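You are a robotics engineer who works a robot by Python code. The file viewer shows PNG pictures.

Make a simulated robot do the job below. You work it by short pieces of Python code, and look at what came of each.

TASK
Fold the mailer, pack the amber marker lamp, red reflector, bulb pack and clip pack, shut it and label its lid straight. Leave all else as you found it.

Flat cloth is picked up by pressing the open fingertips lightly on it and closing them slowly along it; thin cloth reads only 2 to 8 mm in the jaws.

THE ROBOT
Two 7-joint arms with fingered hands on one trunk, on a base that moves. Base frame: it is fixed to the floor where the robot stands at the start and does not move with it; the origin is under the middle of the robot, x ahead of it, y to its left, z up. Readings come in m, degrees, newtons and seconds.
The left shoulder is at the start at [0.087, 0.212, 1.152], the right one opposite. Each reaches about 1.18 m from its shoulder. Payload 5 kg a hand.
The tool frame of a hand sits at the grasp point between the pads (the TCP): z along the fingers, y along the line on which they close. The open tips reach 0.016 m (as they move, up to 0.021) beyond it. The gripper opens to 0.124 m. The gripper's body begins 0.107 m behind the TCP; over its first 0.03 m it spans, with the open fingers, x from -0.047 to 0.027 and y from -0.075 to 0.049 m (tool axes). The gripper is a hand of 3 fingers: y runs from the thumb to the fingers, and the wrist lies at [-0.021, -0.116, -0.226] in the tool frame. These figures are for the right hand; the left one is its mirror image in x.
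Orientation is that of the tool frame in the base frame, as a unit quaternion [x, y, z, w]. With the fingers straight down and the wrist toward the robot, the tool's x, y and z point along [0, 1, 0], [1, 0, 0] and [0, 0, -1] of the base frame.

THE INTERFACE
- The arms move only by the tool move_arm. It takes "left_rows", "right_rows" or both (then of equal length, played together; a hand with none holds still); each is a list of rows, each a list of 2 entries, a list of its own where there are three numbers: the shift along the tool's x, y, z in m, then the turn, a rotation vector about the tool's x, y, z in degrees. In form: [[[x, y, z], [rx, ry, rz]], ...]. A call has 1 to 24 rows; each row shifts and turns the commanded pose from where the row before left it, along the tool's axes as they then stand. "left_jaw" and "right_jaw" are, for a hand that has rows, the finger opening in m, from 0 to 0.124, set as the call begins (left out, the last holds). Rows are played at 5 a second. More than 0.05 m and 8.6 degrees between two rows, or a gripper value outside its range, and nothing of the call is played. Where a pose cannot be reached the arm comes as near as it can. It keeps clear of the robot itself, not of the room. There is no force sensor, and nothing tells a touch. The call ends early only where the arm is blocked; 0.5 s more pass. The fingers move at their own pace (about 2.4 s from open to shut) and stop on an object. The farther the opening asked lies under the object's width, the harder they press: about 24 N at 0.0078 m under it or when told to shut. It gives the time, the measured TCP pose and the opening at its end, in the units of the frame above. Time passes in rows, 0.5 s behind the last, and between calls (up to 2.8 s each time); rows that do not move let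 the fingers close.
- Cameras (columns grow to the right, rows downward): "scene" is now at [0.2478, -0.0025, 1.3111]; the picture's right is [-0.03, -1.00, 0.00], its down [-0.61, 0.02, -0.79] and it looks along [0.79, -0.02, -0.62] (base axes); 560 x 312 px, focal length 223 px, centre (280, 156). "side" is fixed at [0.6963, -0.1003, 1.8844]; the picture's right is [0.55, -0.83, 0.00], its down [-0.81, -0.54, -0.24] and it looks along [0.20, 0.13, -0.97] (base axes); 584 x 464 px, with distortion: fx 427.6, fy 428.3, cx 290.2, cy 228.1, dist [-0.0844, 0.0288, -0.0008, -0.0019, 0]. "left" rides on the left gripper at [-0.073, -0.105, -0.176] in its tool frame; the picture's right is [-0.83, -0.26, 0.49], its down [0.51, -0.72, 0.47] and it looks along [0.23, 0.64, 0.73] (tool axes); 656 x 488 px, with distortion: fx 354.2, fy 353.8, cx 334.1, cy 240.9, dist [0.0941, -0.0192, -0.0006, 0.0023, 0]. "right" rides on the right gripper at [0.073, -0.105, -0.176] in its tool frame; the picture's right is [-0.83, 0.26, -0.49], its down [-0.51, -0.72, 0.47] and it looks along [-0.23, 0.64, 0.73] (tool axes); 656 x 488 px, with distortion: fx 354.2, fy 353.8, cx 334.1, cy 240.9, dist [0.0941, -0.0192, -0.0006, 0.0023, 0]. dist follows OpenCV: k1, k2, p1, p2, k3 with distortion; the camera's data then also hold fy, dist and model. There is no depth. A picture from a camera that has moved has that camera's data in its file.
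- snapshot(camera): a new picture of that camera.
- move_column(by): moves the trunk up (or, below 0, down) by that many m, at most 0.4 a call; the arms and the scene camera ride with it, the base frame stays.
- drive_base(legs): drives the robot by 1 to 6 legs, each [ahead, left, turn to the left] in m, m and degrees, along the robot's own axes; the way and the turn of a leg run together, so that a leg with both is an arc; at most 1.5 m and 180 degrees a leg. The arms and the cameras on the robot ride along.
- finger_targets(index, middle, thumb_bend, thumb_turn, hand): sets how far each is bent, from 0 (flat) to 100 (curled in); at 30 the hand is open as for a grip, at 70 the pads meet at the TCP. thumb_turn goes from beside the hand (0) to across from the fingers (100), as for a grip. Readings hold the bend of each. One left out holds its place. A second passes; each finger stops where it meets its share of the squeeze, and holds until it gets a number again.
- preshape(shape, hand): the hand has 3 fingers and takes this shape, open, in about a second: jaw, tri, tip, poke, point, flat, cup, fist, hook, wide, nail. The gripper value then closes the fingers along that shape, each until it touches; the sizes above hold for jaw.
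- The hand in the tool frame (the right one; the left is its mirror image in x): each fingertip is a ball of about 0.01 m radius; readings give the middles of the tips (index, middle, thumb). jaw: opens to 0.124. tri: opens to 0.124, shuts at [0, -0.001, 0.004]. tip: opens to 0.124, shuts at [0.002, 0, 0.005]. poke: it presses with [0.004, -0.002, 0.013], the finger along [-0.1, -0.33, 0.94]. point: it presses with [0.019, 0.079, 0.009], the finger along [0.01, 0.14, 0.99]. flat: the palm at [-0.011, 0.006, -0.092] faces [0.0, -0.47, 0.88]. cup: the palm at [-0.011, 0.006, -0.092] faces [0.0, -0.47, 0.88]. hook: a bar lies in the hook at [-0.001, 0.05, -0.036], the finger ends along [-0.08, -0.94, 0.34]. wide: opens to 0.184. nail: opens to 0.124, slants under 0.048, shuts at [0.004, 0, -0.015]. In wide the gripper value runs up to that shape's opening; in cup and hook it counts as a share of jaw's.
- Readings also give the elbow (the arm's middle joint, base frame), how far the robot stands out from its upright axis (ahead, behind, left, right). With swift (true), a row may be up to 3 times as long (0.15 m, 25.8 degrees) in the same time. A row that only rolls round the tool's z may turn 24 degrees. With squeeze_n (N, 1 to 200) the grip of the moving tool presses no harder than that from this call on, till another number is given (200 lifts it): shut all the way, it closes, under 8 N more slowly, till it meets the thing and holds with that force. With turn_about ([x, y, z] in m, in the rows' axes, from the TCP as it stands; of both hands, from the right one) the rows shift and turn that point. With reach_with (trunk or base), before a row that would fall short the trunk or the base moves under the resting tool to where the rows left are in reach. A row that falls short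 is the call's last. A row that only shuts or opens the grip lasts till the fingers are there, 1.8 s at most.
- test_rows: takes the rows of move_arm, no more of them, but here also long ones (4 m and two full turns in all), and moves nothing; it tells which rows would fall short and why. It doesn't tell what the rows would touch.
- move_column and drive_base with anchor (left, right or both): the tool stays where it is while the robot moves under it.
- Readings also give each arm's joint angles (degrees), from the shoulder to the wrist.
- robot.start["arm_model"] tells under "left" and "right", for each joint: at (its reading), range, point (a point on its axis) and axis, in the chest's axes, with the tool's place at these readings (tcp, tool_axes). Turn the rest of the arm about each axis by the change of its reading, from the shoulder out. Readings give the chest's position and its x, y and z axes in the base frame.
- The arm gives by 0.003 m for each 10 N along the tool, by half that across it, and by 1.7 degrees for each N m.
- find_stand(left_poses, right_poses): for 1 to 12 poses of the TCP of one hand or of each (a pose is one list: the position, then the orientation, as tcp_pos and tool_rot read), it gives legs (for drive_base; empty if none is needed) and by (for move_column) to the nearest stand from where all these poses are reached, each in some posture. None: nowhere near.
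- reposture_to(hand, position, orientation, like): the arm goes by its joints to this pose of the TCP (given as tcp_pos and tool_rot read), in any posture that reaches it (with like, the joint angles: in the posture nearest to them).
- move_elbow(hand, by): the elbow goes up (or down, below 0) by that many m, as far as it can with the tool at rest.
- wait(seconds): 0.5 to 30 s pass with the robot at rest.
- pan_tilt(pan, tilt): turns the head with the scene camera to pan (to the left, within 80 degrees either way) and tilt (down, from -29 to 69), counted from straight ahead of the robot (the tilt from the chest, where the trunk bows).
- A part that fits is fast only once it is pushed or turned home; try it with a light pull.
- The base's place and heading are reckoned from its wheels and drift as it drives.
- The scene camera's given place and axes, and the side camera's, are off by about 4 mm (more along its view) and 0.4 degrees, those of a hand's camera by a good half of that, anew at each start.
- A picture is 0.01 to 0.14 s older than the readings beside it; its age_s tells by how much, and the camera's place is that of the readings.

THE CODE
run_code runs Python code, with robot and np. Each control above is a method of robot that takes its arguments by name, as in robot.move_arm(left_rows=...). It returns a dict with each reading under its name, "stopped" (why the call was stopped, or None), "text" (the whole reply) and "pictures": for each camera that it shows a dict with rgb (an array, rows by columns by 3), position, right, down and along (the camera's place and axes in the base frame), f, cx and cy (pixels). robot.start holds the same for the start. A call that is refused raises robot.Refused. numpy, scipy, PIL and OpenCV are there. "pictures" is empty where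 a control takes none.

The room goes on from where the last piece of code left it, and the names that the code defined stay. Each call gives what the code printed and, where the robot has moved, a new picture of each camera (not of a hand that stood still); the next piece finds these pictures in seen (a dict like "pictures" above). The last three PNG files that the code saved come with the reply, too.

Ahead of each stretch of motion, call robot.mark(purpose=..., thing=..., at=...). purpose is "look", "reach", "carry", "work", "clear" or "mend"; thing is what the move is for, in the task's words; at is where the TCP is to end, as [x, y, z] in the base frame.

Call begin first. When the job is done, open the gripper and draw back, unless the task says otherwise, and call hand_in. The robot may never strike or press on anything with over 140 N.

Request:
begin()

```text
The code runs in /workdir/runs/start0.
time_s: 0.0
left_tcp_pos: [0.7478, 0.3902, 1.0104]
left_tool_rot: [0.707, 0.707, 0.0, 0.0]
left_width: 0.1236
left_shape: jaw
left_bend: [30.0, 30.0, 30.0, 97.0]
left_fingertips: [[-0.0095, 0.0703, 0.0042], [0.0159, 0.0711, 0.0047], [-0.0003, -0.0718, 0.0019]]
left_joint angles: [75.4, 43.3, -8.2, 110.1, 45.4, -104.4, 20.1]
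left_elbow: [0.3515, 0.5345, 0.9155]
right_tcp_pos: [0.606, -0.3262, 0.9673]
right_tool_rot: [0.707, 0.708, -0.001, -0.001]
right_width: 0.1238
right_shape: jaw
right_bend: [30.0, 30.0, 30.0, 97.0]
right_fingertips: [[0.0086, 0.0714, 0.0045], [-0.0157, 0.0717, 0.0047], [-0.0003, -0.0716, 0.0019]]
right_joint angles: [16.4, 124.4, 7.7, 133.9, 66.1, -40.6, 74.4]
right_elbow: [0.1989, -0.6028, 1.4019]
trunk travel left (down, up): [-0.345, 0.219]
robot x, y, heading: [0.0004, 0.0034, 0.1]
stands out: [0.844, 0.286, 0.629, 0.701]
chest position: [0.0707, -0.0008, 1.1621]
chest axes: [[0.8403, 0.0, -0.5421], [0.0, 1.0, 0.0], [0.5421, 0.0, 0.8403]]
head pan, tilt: [-1.6, 38.0]
at 0 s; pictures: scene, right, left, side
```

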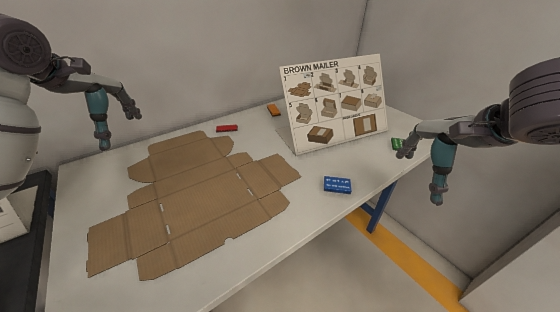

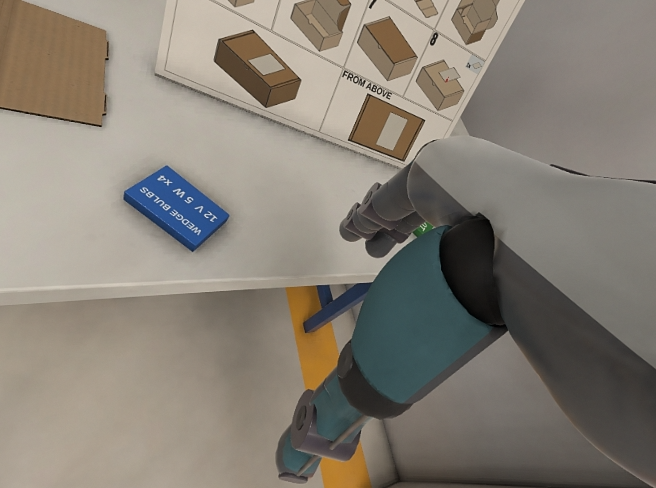

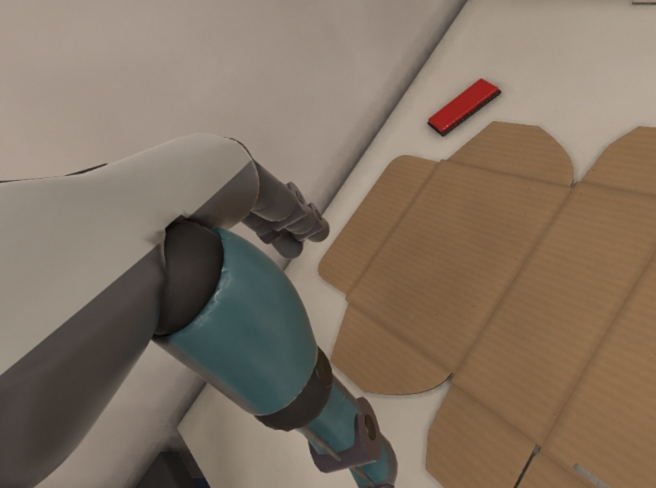

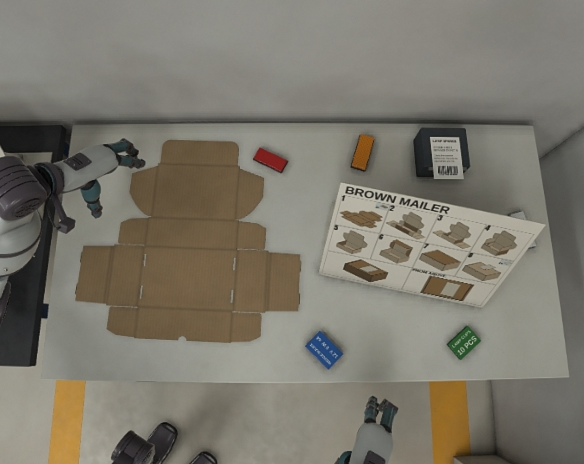

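```python
import numpy as np, cv2, os
from PIL import Image
print(os.getcwd())
S=robot.start
print(S.keys())
for k,v in S['pictures'].items():
    print(k,{a:(b if a!='rgb' else b.shape) for a,b in v.items()})
print(S['arm_model'])
def up(img,box=None,s=3,name='a.png'):
    if box is not None: img=img[box[1]:box[3],box[0]:box[2]]
    im=cv2.resize(np.ascontiguousarray(img),None,fx=s,fy=s,interpolation=cv2.INTER_CUBIC)
    Image.fromarray(im).save(name); return im
P=S['pictures']
up(P['side']['rgb'],(300,170,560,320),5,'a.png')
up(P['scene']['rgb'],(265,45,405,165),8,'b.png')
up(P['side']['rgb'],(60,120,320,360),4,'c.png')
```

```text
/workdir/runs/start0
dict_keys(['stopped', 'text', 'time_s', 'left_tcp_pos', 'left_tool_rot', 'left_width', 'left_shape', 'left_bend', 'left_fingertips', 'left_joint angles', 'left_elbow', 'right_tcp_pos', 'right_tool_rot', 'right_width', 'right_shape', 'right_bend', 'right_fingertips', 'right_joint angles', 'right_elbow', 'trunk travel left (down, up)', 'robot x, y, heading', 'stands out', 'chest position', 'chest axes', 'head pan, tilt', 'pictures', 'arm_model'])
scene {'position': array([ 0.2478, -0.0025,  1.3111]), 'right': array([-0.0288, -0.9996,  0.    ]), 'down': array([-0.6149,  0.0177, -0.7884]), 'along': array([ 0.7881, -0.0227, -0.6152]), 'f': 223.4, 'cx': 280.0, 'cy': 156.0, 'age_s': 0.047, 'rgb': (312, 560, 3)}
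right {'position': array([ 0.5022, -0.2517,  1.1439]), 'right': array([ 0.2607, -0.8308,  0.4916]), 'down': array([-0.7205, -0.5064, -0.4737]), 'along': array([ 0.6425, -0.2307, -0.7308]), 'f': 354.2, 'cx': 334.1, 'cy': 240.9, 'fy': 353.8, 'dist': array([ 0.0941, -0.0192, -0.0006,  0.0023,  0.    ]), 'model': 'radial', 'age_s': 0.027, 'rgb': (488, 656, 3)}
left {'position': array([0.6434, 0.3168, 1.1838]), 'right': array([-0.262 , -0.8303, -0.4919]), 'down': array([-0.7219,  0.5069, -0.4711]), 'along': array([ 0.6405,  0.2317, -0.7322]), 'f': 354.2, 'cx': 334.1, 'cy': 240.9, 'fy': 353.8, 'dist': array([ 0.0941, -0.0192, -0.0006,  0.0023,  0.    ]), 'model': 'radial', 'age_s': 0.051, 'rgb': (488, 656, 3)}
side {'position': array([ 0.6963, -0.1003,  1.8844]), 'right': array([ 0.5518, -0.834 ,  0.    ]), 'down': array([-0.8092, -0.5354, -0.242 ]), 'along': array([ 0.2018,  0.1336, -0.9703]), 'f': 427.6, 'cx': 290.2, 'cy': 228.1, 'fy': 428.3, 'dist': array([-0.0844,  0.0288, -0.0008, -0.0019,  0.    ]), 'model': 'radial', 'age_s': 0.069, 'rgb': (464, 584, 3)}
{'left': {'at': [75.4, 43.3, -8.18, 110.11, 45.37, -104.38, 20.13], 'range': [[-66.0, 170.0], [-23.0, 147.0], [-147.0, 147.0], [2.0, 144.0], [-164.0, 164.0], [-115.0, 115.0], [-172.0, 172.0]], 'point': [[0.02, 0.1279, 0.0], [0.02, 0.2117, 0.0], [0.1211, 0.3101, -0.0263], [0.3693, 0.5361, -0.0543], [0.4087, 0.5109, 0.0838], [0.433, 0.4109, 0.3659], [0.4846, 0.4109, 0.3469]], 'axis': [[0.0, -1.0, 0.0], [0.2521, 0.0, 0.9677], [-0.7043, -0.6858, 0.1835], [0.621, -0.7204, -0.3088], [-0.0809, 0.333, -0.9394], [-0.1186, -0.9391, -0.3227], [-0.9385, -0.0001, 0.3452]], 'slides': [False, False, False, False, False, False, False], 'tcp': [0.6525, 0.3895, 0.2391], 'tool_axes': [[-0.0002, 1.0, -0.0003], [0.8405, 0.0003, 0.5418], [0.5418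, -0.0001, -0.8405]]}, 'right': {'at': [16.4, 124.39, 7.66, 133.86, 66.09, -40.55, 74.4], 'range': [[-66.0, 170.0], [-23.0, 147.0], [-147.0, 147.0], [2.0, 144.0], [-164.0, 164.0], [-115.0, 115.0], [-172.0, 172.0]], 'point': [[0.02, -0.128, 0.0], [0.02, -0.2117, 0.0], [-0.0029, -0.3302, 0.0778], [-0.0233, -0.6038, 0.2731], [0.1048, -0.5348, 0.2829], [0.3371, -0.3468, 0.2536], [0.3887, -0.3468, 0.2346]], 'axis': [[0.0, -1.0, 0.0], [-0.9593, 0.0, -0.2824], [-0.1595, -0.8252, 0.5419], [-0.3589, 0.5598, 0.7469], [0.7736, 0.6261, -0.0976], [0.332, -0.2692, 0.9041], [0.9387, 0.0, -0.3447]], 'slides': [False, False, False, False, False, False, False], 'tcp': [0.5567, -0.3254, 0.1269], 'tool_axes': [[0.0001, 1.0, 0.0002], [0.8402, -0.0002, 0.5423], [0.5423, 0.0001, -0.8402]]}}
at 0 s; pictures: a.png, b.png, c.png
```

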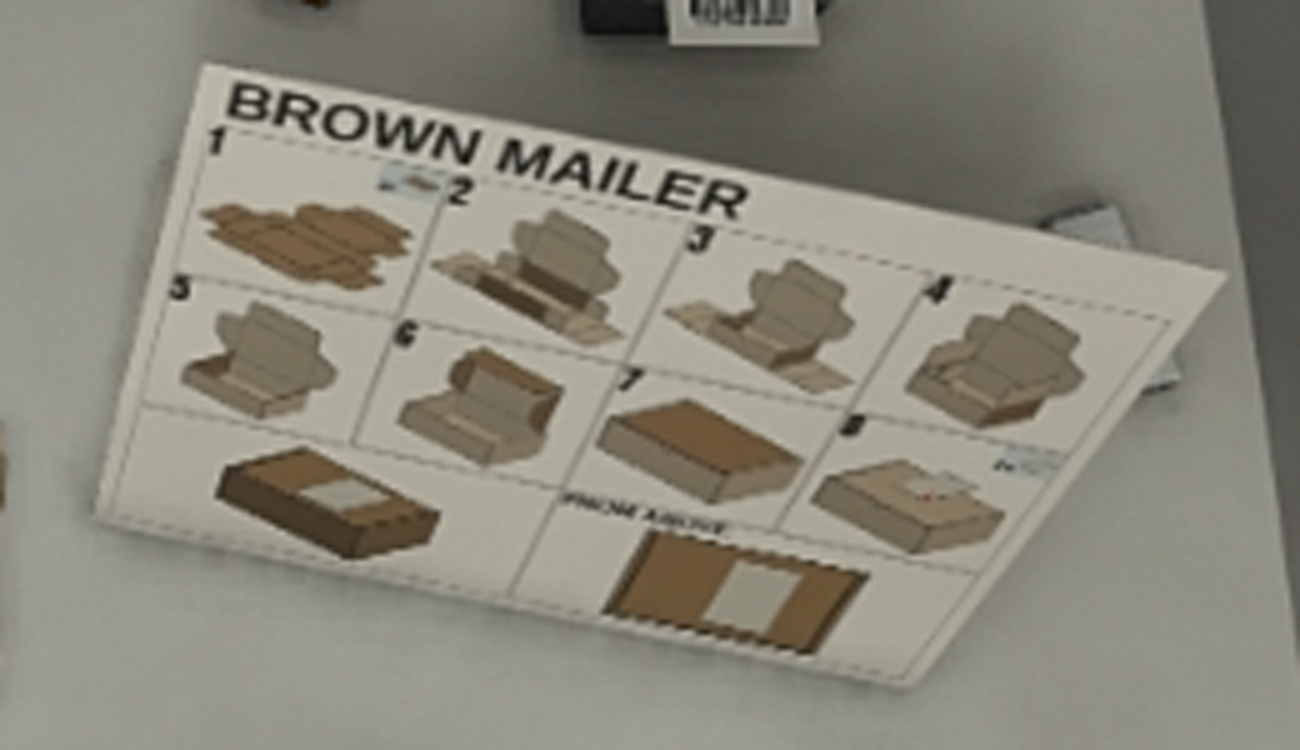

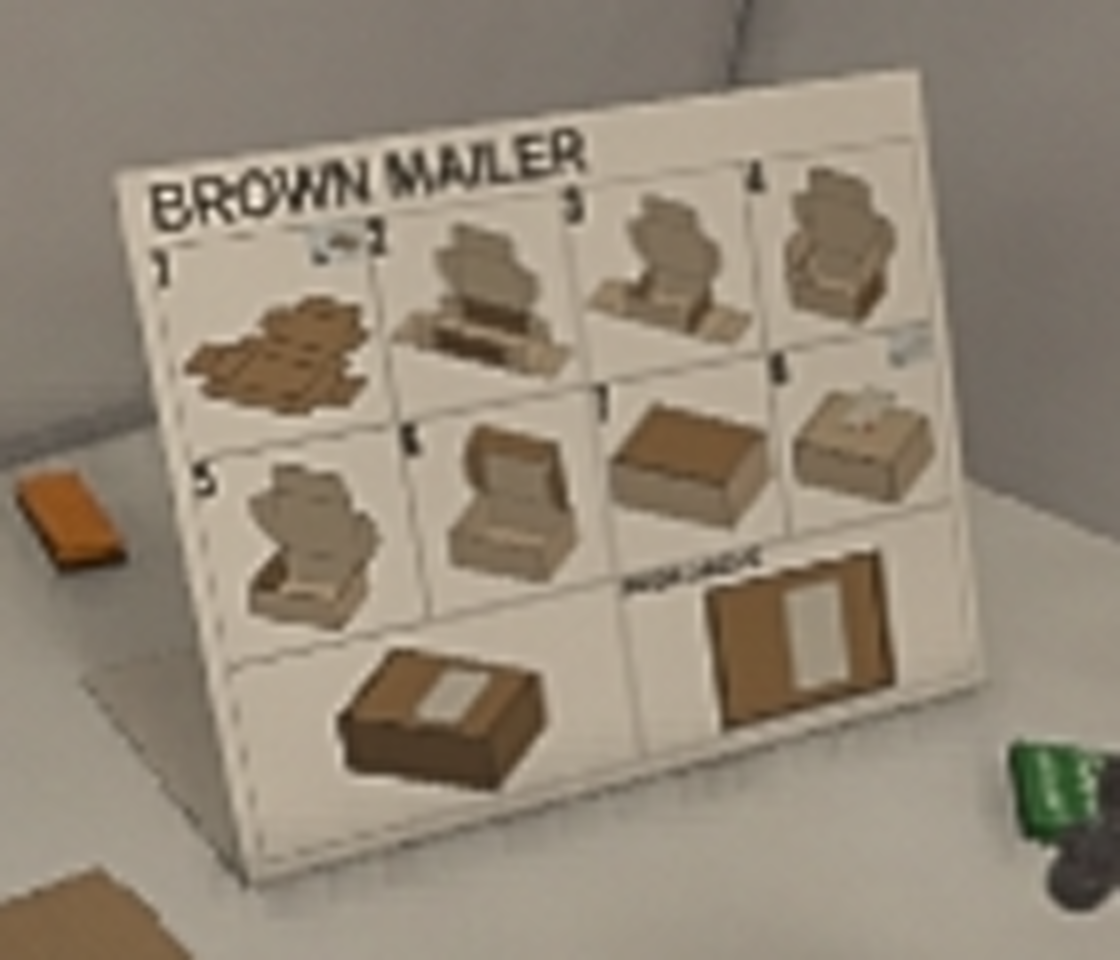

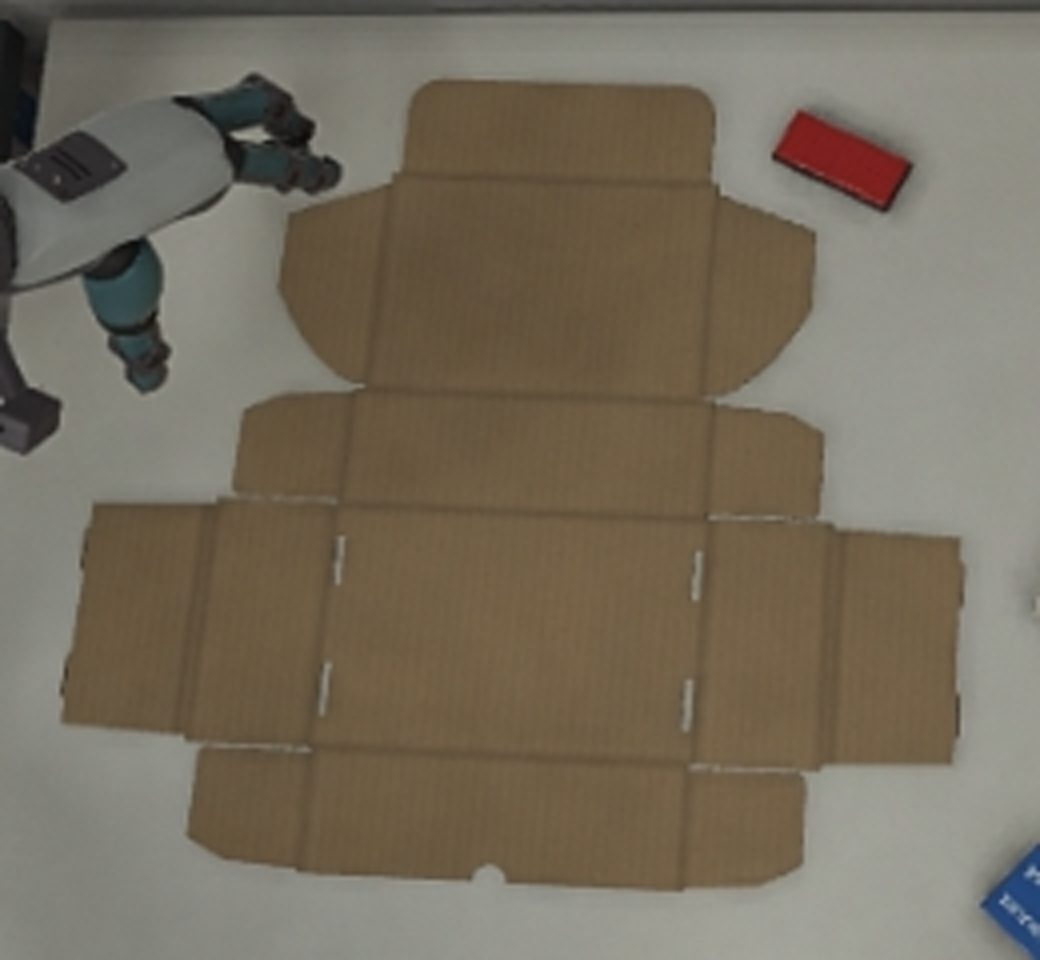

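```python
from scipy.spatial.transform import Rotation as R, Slerp
from scipy.optimize import least_squares
np.set_printoptions(precision=4,suppress=True,linewidth=160)
def KD(c):
    K=np.array([[c['f'],0,c['cx']],[0,c.get('fy',c['f']),c['cy']],[0,0,1.]])
    D=np.array(c.get('dist',np.zeros(5)),float)
    return K,D
def camR(c):
    M=np.array([c['right'],c['down'],c['along']],float).T
    u,s,vt=np.linalg.svd(M); return u@vt
def ray(c,uv):
    K,D=KD(c)
    p=cv2.undistortPointsIter(np.array([[uv]],float),K,D,None,None,(cv2.TERM_CRITERIA_COUNT|cv2.TERM_CRITERIA_EPS,50,1e-9))[0,0]
    d=camR(c)@np.array([p[0],p[1],1.]); return np.array(c['position'],float),d/np.linalg.norm(d)
def onz(c,uv,z):
    o,d=ray(c,uv); return o+d*(z-o[2])/d[2]
def proj(c,X):
    X=np.atleast_2d(np.array(X,float)); K,D=KD(c)
    Xc=(X-np.array(c['position']))@camR(c)
    p,_=cv2.projectPoints(Xc,np.zeros(3),np.zeros(3),K,D); return p[:,0,:]
def tri(*obs):
    A=np.zeros((3,3));b=np.zeros(3);rs=[]
    for c,uv in obs:
        o,d=ray(c,uv);M=np.eye(3)-np.outer(d,d);A+=M;b+=M@o;rs.append((o,M))
    X=np.linalg.solve(A,b); return X,[float(np.linalg.norm(M@(X-o))) for o,M in rs]
def zoom(c,box,s,name,step=20):
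    img=c['rgb'] if isinstance(c,dict) else c
    x0,y0,x1,y1=box
    im=cv2.resize(np.ascontiguousarray(img[y0:y1,x0:x1]),None,fx=s,fy=s,interpolation=cv2.INTER_CUBIC)
    for x in range((x0//step+1)*step,x1,step):
        X=int((x-x0+.5)*s); cv2.line(im,(X,0),(X,8),(255,255,0),1); cv2.putText(im,str(x),(X-12,20),0,0.38,(255,255,0),1)
    for y in range((y0//step+1)*step,y1,step):
        Y=int((y-y0+.5)*s); cv2.line(im,(0,Y),(8,Y),(255,255,0),1); cv2.putText(im,str(y),(10,Y+4),0,0.38,(255,255,0),1)
    Image.fromarray(im).save(name); return im
zoom(P['scene'],(70,110,320,295),5,'a.png')
zoom(P['left'],(300,60,656,488),3,'b.png')
zoom(P['right'],(0,0,330,300),3,'c.png')
```

```text
at 0 s; pictures: a.png, b.png, c.png
```

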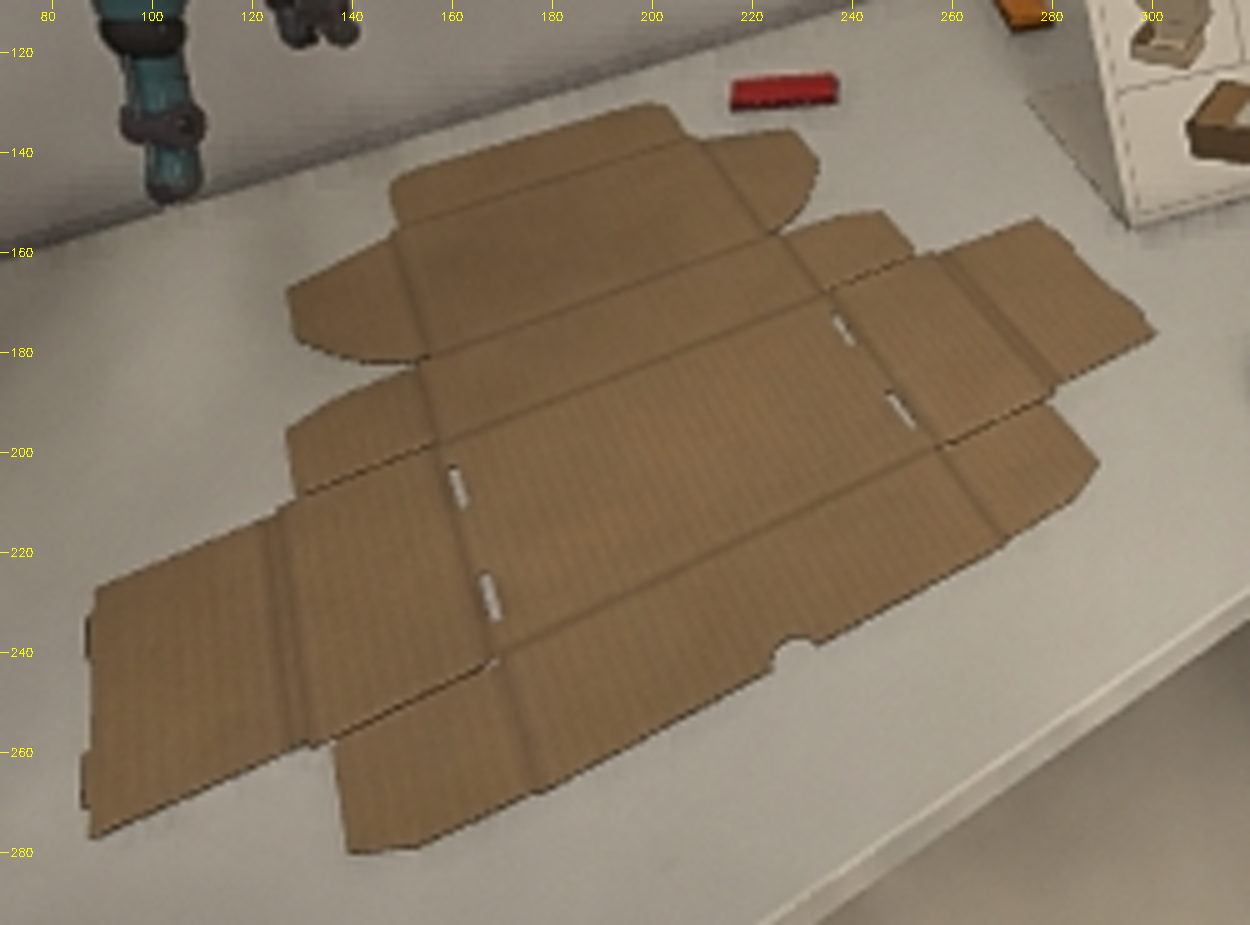

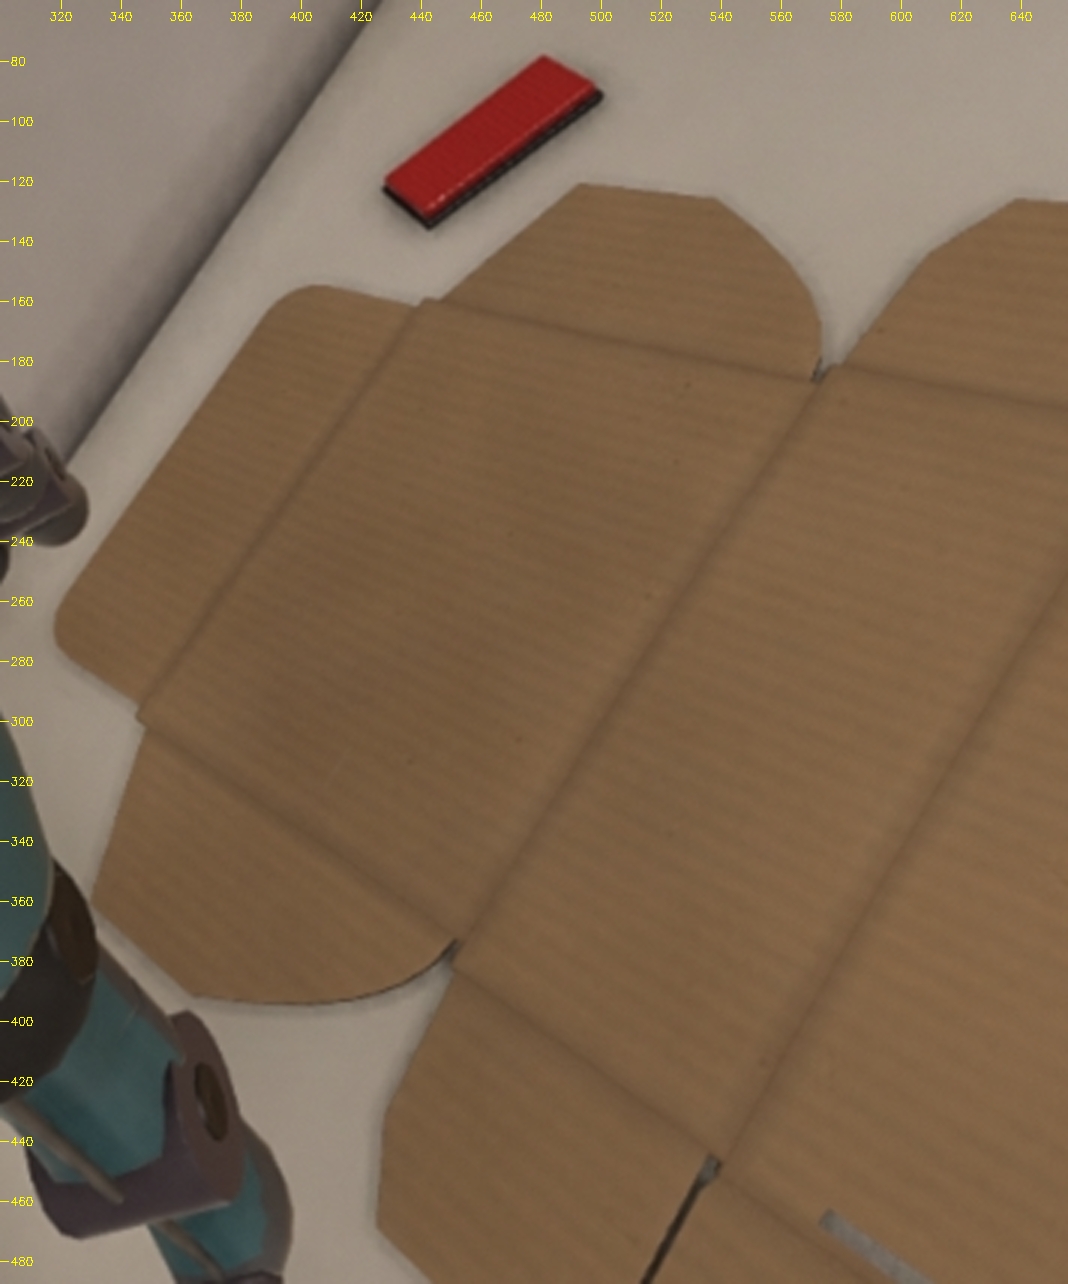

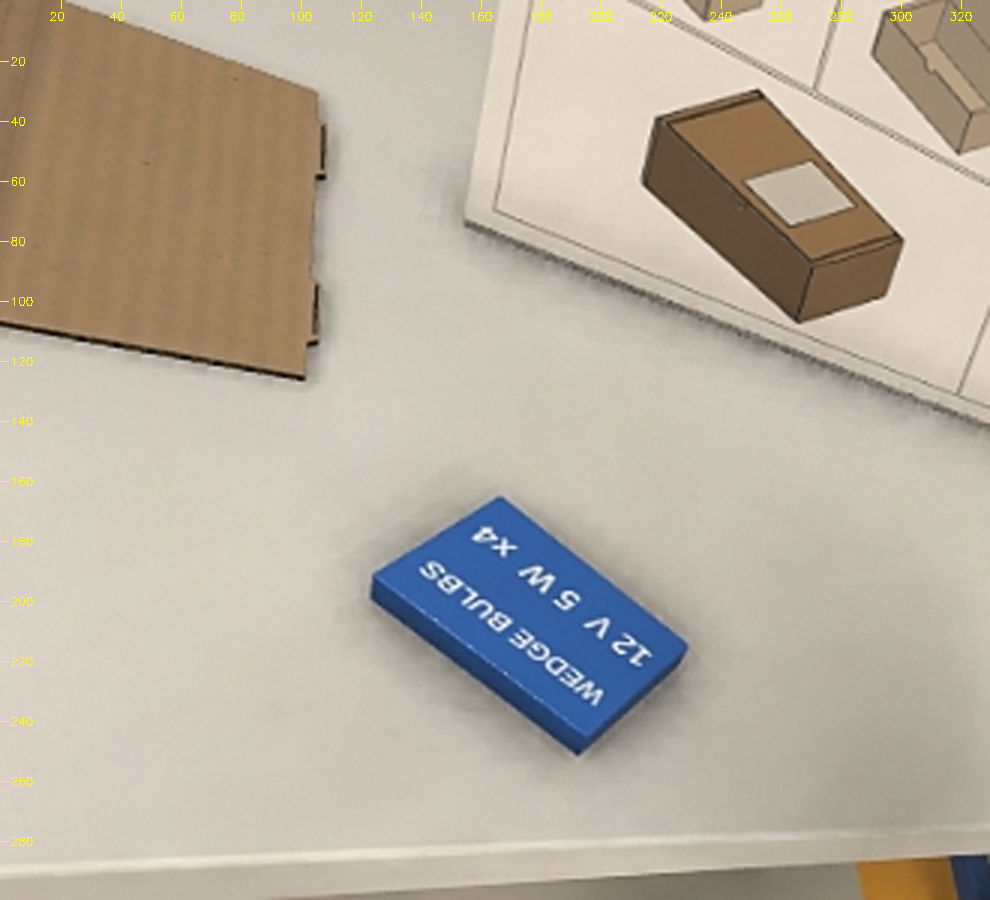

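```python
def sd(x,y): return (60+x/4-.5+.125*0,120+y/4-.5)
def sc(x,y): return (70+x/5-.5,110+y/5-.5)
def lf(x,y): return (300+x/3-.5,60+y/3-.5)
def rt(x,y): return (x/3-.5,y/3-.5)
pts={
'slotLB':[(P['side'],sd(340,560)),(P['scene'],sc(458,487))],
'slotLF':[(P['side'],sd(325,688)),(P['scene'],sc(490,597))],
'slotRB':[(P['side'],sd(697,576)),(P['scene'],sc(843,330))],
'slotRF':[(P['side'],sd(688,705)),(P['scene'],sc(901,410))],
'RinF':[(P['side'],sd(953,764)),(P['scene'],sc(1157,332)),(P['right'],rt(305,377))],
'RinB':[(P['side'],sd(961,538)),(P['scene'],sc(1037,218)),(P['right'],rt(318,92))],
'LinF':[(P['side'],sd(62,722)),(P['scene'],sc(90,838))],
'LinB':[(P['side'],sd(94,504)),(P['scene'],sc(97,589))],
'dustL':[(P['side'],sd(289,213)),(P['scene'],sc(287,290)),(P['left'],lf(92,903))],
'dustR':[(P['side'],sd(816,233)),(P['scene'],sc(795,129)),(P['left'],lf(580,183))],
'lidFL':[(P['side'],sd(394,174)),(P['left'],lf(136,717))],
'lidFR':[(P['side'],sd(719,186)),(P['left'],lf(424,298))],
'bwL':[(P['side'],sd(337,499)),(P['left'],lf(712,1165)),(P['scene'],sc(437,443))],
}
for k,v in pts.items():
    X,r=tri(*v); print(k,X,np.round(r,4))
```

```text
slotLB [0.6455 0.3045 0.8346] [0.0007 0.0007]
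slotLF [0.577  0.2631 0.8339] [0.0004 0.0004]
slotRB [0.7618 0.112  0.8357] [0.0011 0.0011]
slotRF [0.6938 0.0708 0.8353] [0.001 0.001]
RinF [ 0.7556 -0.0854  0.8279] [0.0021 0.0056 0.0053]
RinB [ 0.8753 -0.0123  0.8279] [0.0019 0.0058 0.0051]
LinF [0.4676 0.3873 0.8329] [0.0006 0.0006]
LinB [0.5858 0.4576 0.8358] [0.0005 0.0005]
dustL [0.8064 0.477  0.836 ] [0.0029 0.0025 0.005 ]
dustR [0.9906 0.1796 0.8318] [0.002  0.0058 0.0058]
lidFL [0.8727 0.4447 0.8165] [0.0009 0.0009]
lidFR [0.9855 0.2544 0.8205] [0.0012 0.0012]
bwL [0.674  0.3308 0.8347] [0.0019 0.0051 0.0034]
at 0 s; pictures: none, as the robot has not moved
```

```python
ZT=0.831
a=onz(P['side'],sd(325,688),0.834); b=onz(P['side'],sd(688,705),0.834); c_=onz(P['side'],sd(340,560),0.834); d=onz(P['side'],sd(697,576),0.834)
ctr=(a+b+c_+d)/4; ux=((b-a)+(d-c_)); ux/=np.linalg.norm(ux); print(ctr,ux,np.degrees(np.arctan2(ux[1],ux[0])))
# box frame: u right, v back
O0=ctr.copy(); U0=ux; V0=np.cross([0,0,1],ux)
def ortho(c,O,U,V,ur,vr,z,res=0.001,name=None,grid=0.05):
    us=np.arange(ur[0],ur[1],res); vs=np.arange(vr[1],vr[0],-res)
    uu,vv=np.meshgrid(us,vs)
    X=O[None,None,:]+uu[...,None]*U+vv[...,None]*V; X[...,2]=z
    p=proj(c,X.reshape(-1,3)).reshape(uu.shape+(2,)).astype(np.float32)
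    im=cv2.remap(np.ascontiguousarray(c['rgb']),p[...,0],p[...,1],cv2.INTER_CUBIC)
    if grid:
        for u in np.arange(np.ceil(ur[0]/grid)*grid,ur[1],grid):
            x=int(round((u-ur[0])/res)); cv2.putText(im,'%d'%round(u*1000),(x-12,12),0,0.38,(255,255,0),1)
            for v in np.arange(np.ceil(vr[0]/grid)*grid,vr[1],grid):
                y=int(round((vr[1]-v)/res)); cv2.drawMarker(im,(x,y),(0,255,255),0,5,1)
        for v in np.arange(np.ceil(vr[0]/grid)*grid,vr[1],grid):
            y=int(round((vr[1]-v)/res)); cv2.putText(im,'%d'%round(v*1000),(0,y+4),0,0.38,(255,255,0),1)
    if name: Image.fromarray(im).save(name)
    return im
ortho(P['side'],O0,U0,V0,(-0.32,0.32),(-0.25,0.45),0.834,0.0006,'a.png');
ortho(P['side'],O0,U0,V0,(-0.5,1.1),(-0.5,0.55),0.831,0.00125,'b.png',0.1);
ortho(P['scene'],O0,U0,V0,(-0.32,0.32),(-0.25,0.45),0.834,0.0006,'c.png');
```

```text
[0.6696 0.187  0.834 ] [ 0.5171 -0.8559  0.    ] -58.860322430710035
at 0 s; pictures: a.png, b.png, c.png
```

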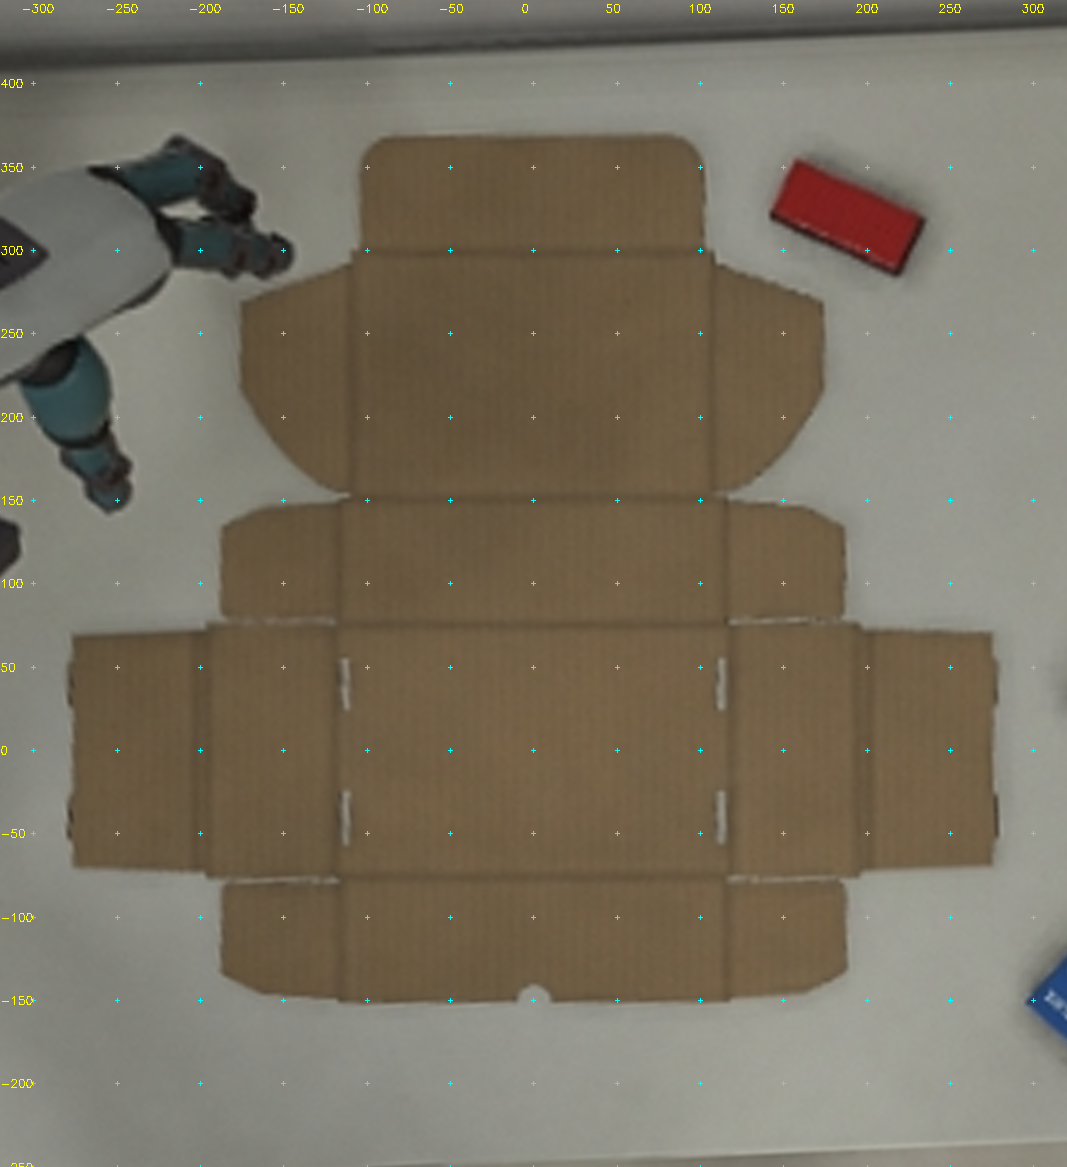

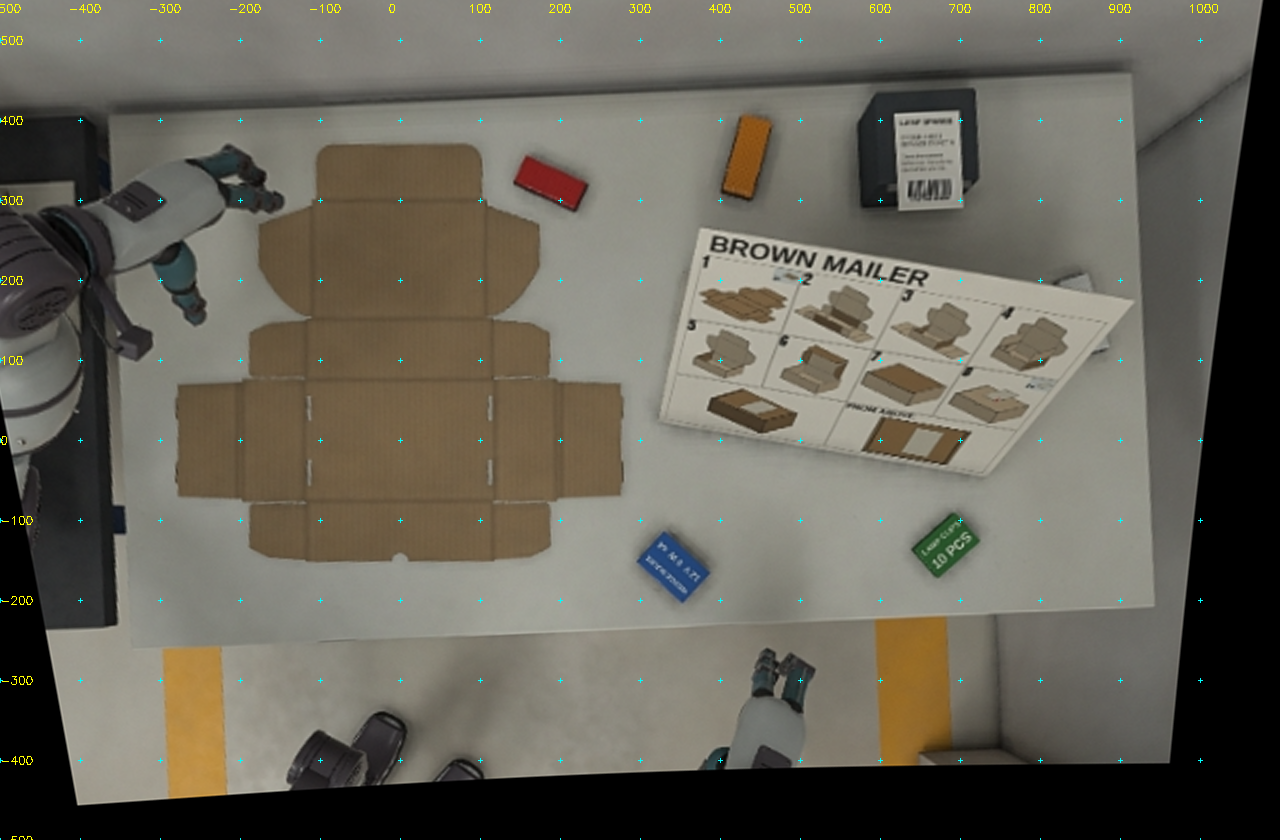

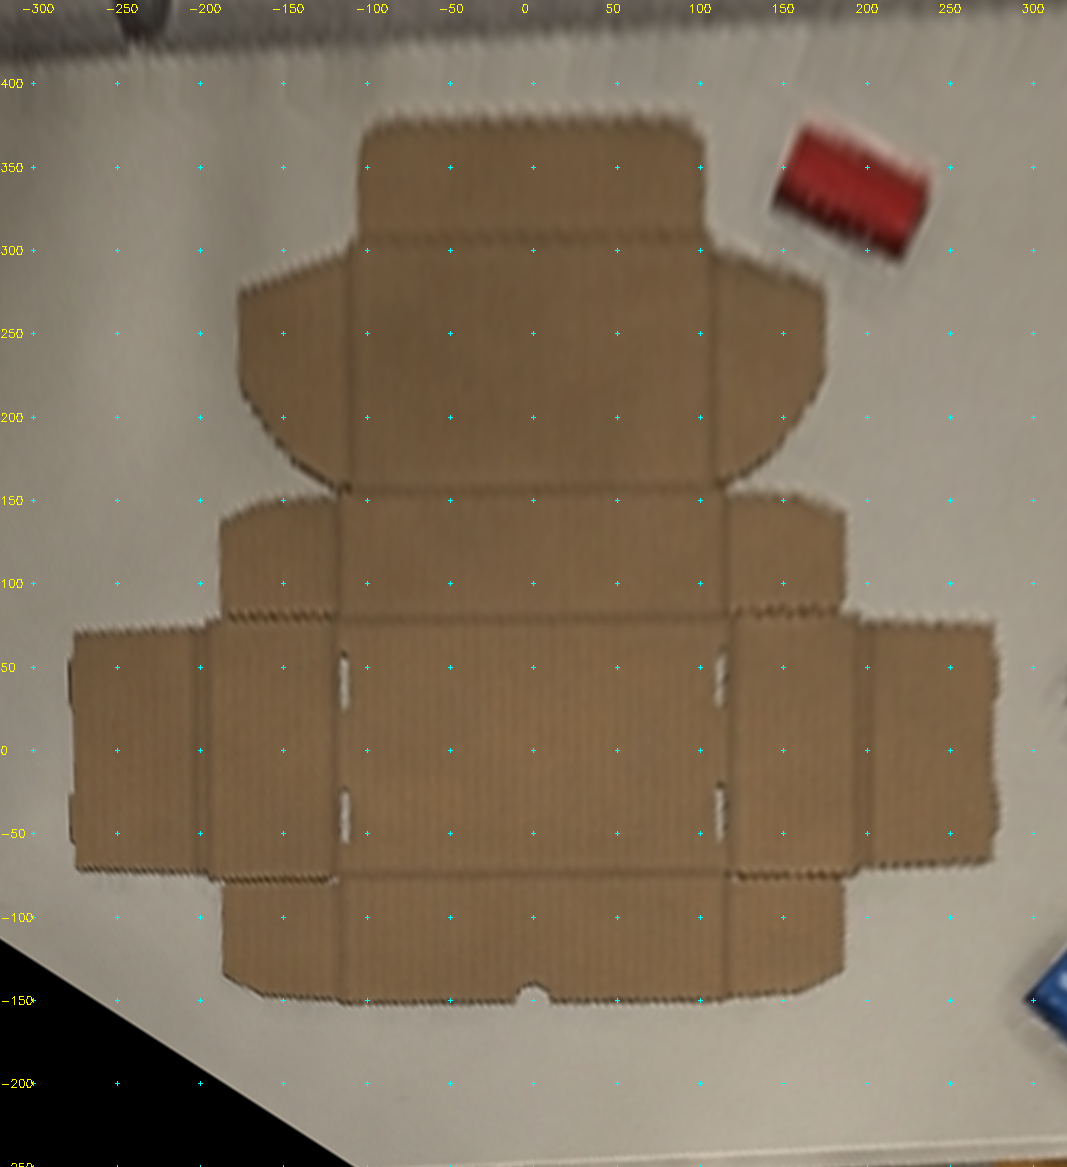

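```python
zoom(P['right'],(260,170,440,488),4,'a.png')
zoom(P['side'],(400,115,560,260),7,'b.png')
# rectify card from right cam
src=np.float32([[366,94],[424,121],[403,162],[347,139]])
zoom(P['right'],(280,0,520,175),5,'c.png')
def B(X): 
    d=np.array(X)-O0; return np.array([d@U0,d@V0,X[2]])
for n,uv in {'footL':(168,424),'footR':(205,453)}.items(): print(n,onz(P['side'],uv,0.05))
cs=lambda x,y:(300+x/5-.5,170+y/5-.5); cc=lambda x,y:(265+x/8-.5,45+y/8-.5)
card={}
for n,(a,b) in {'TL':((205,63),(113,172)),'TR':((1228,272),(918,70)),'BL':((95,520),(248,886)),'BR':((910,688),(985,683))}.items():
    X,r=tri((P['side'],cs(*a)),(P['scene'],cc(*b))); card[n]=X; print(n,X,B(X),r)
```

```text
footL [0.1239 0.1134 0.05  ]
footR [ 0.1187 -0.0753  0.05  ]
TL [ 0.9916 -0.0212  1.0972] [0.3447 0.1679 1.0972] [0.0017149504722646508, 0.0017149504722646976]
TR [ 1.143  -0.4045  1.0974] [0.7511 0.0993 1.0974] [0.00020097565491455406, 0.00020097565491461887]
BL [ 0.8569 -0.0758  0.8374] [0.3218 0.0244 0.8374] [0.0020674424574722815, 0.002067442457472261]
BR [ 1.006  -0.4573  0.8424] [ 0.7254 -0.0453  0.8424] [0.0009280072874324847, 0.0009280072874323763]
at 0 s; pictures: a.png, b.png, c.png
```

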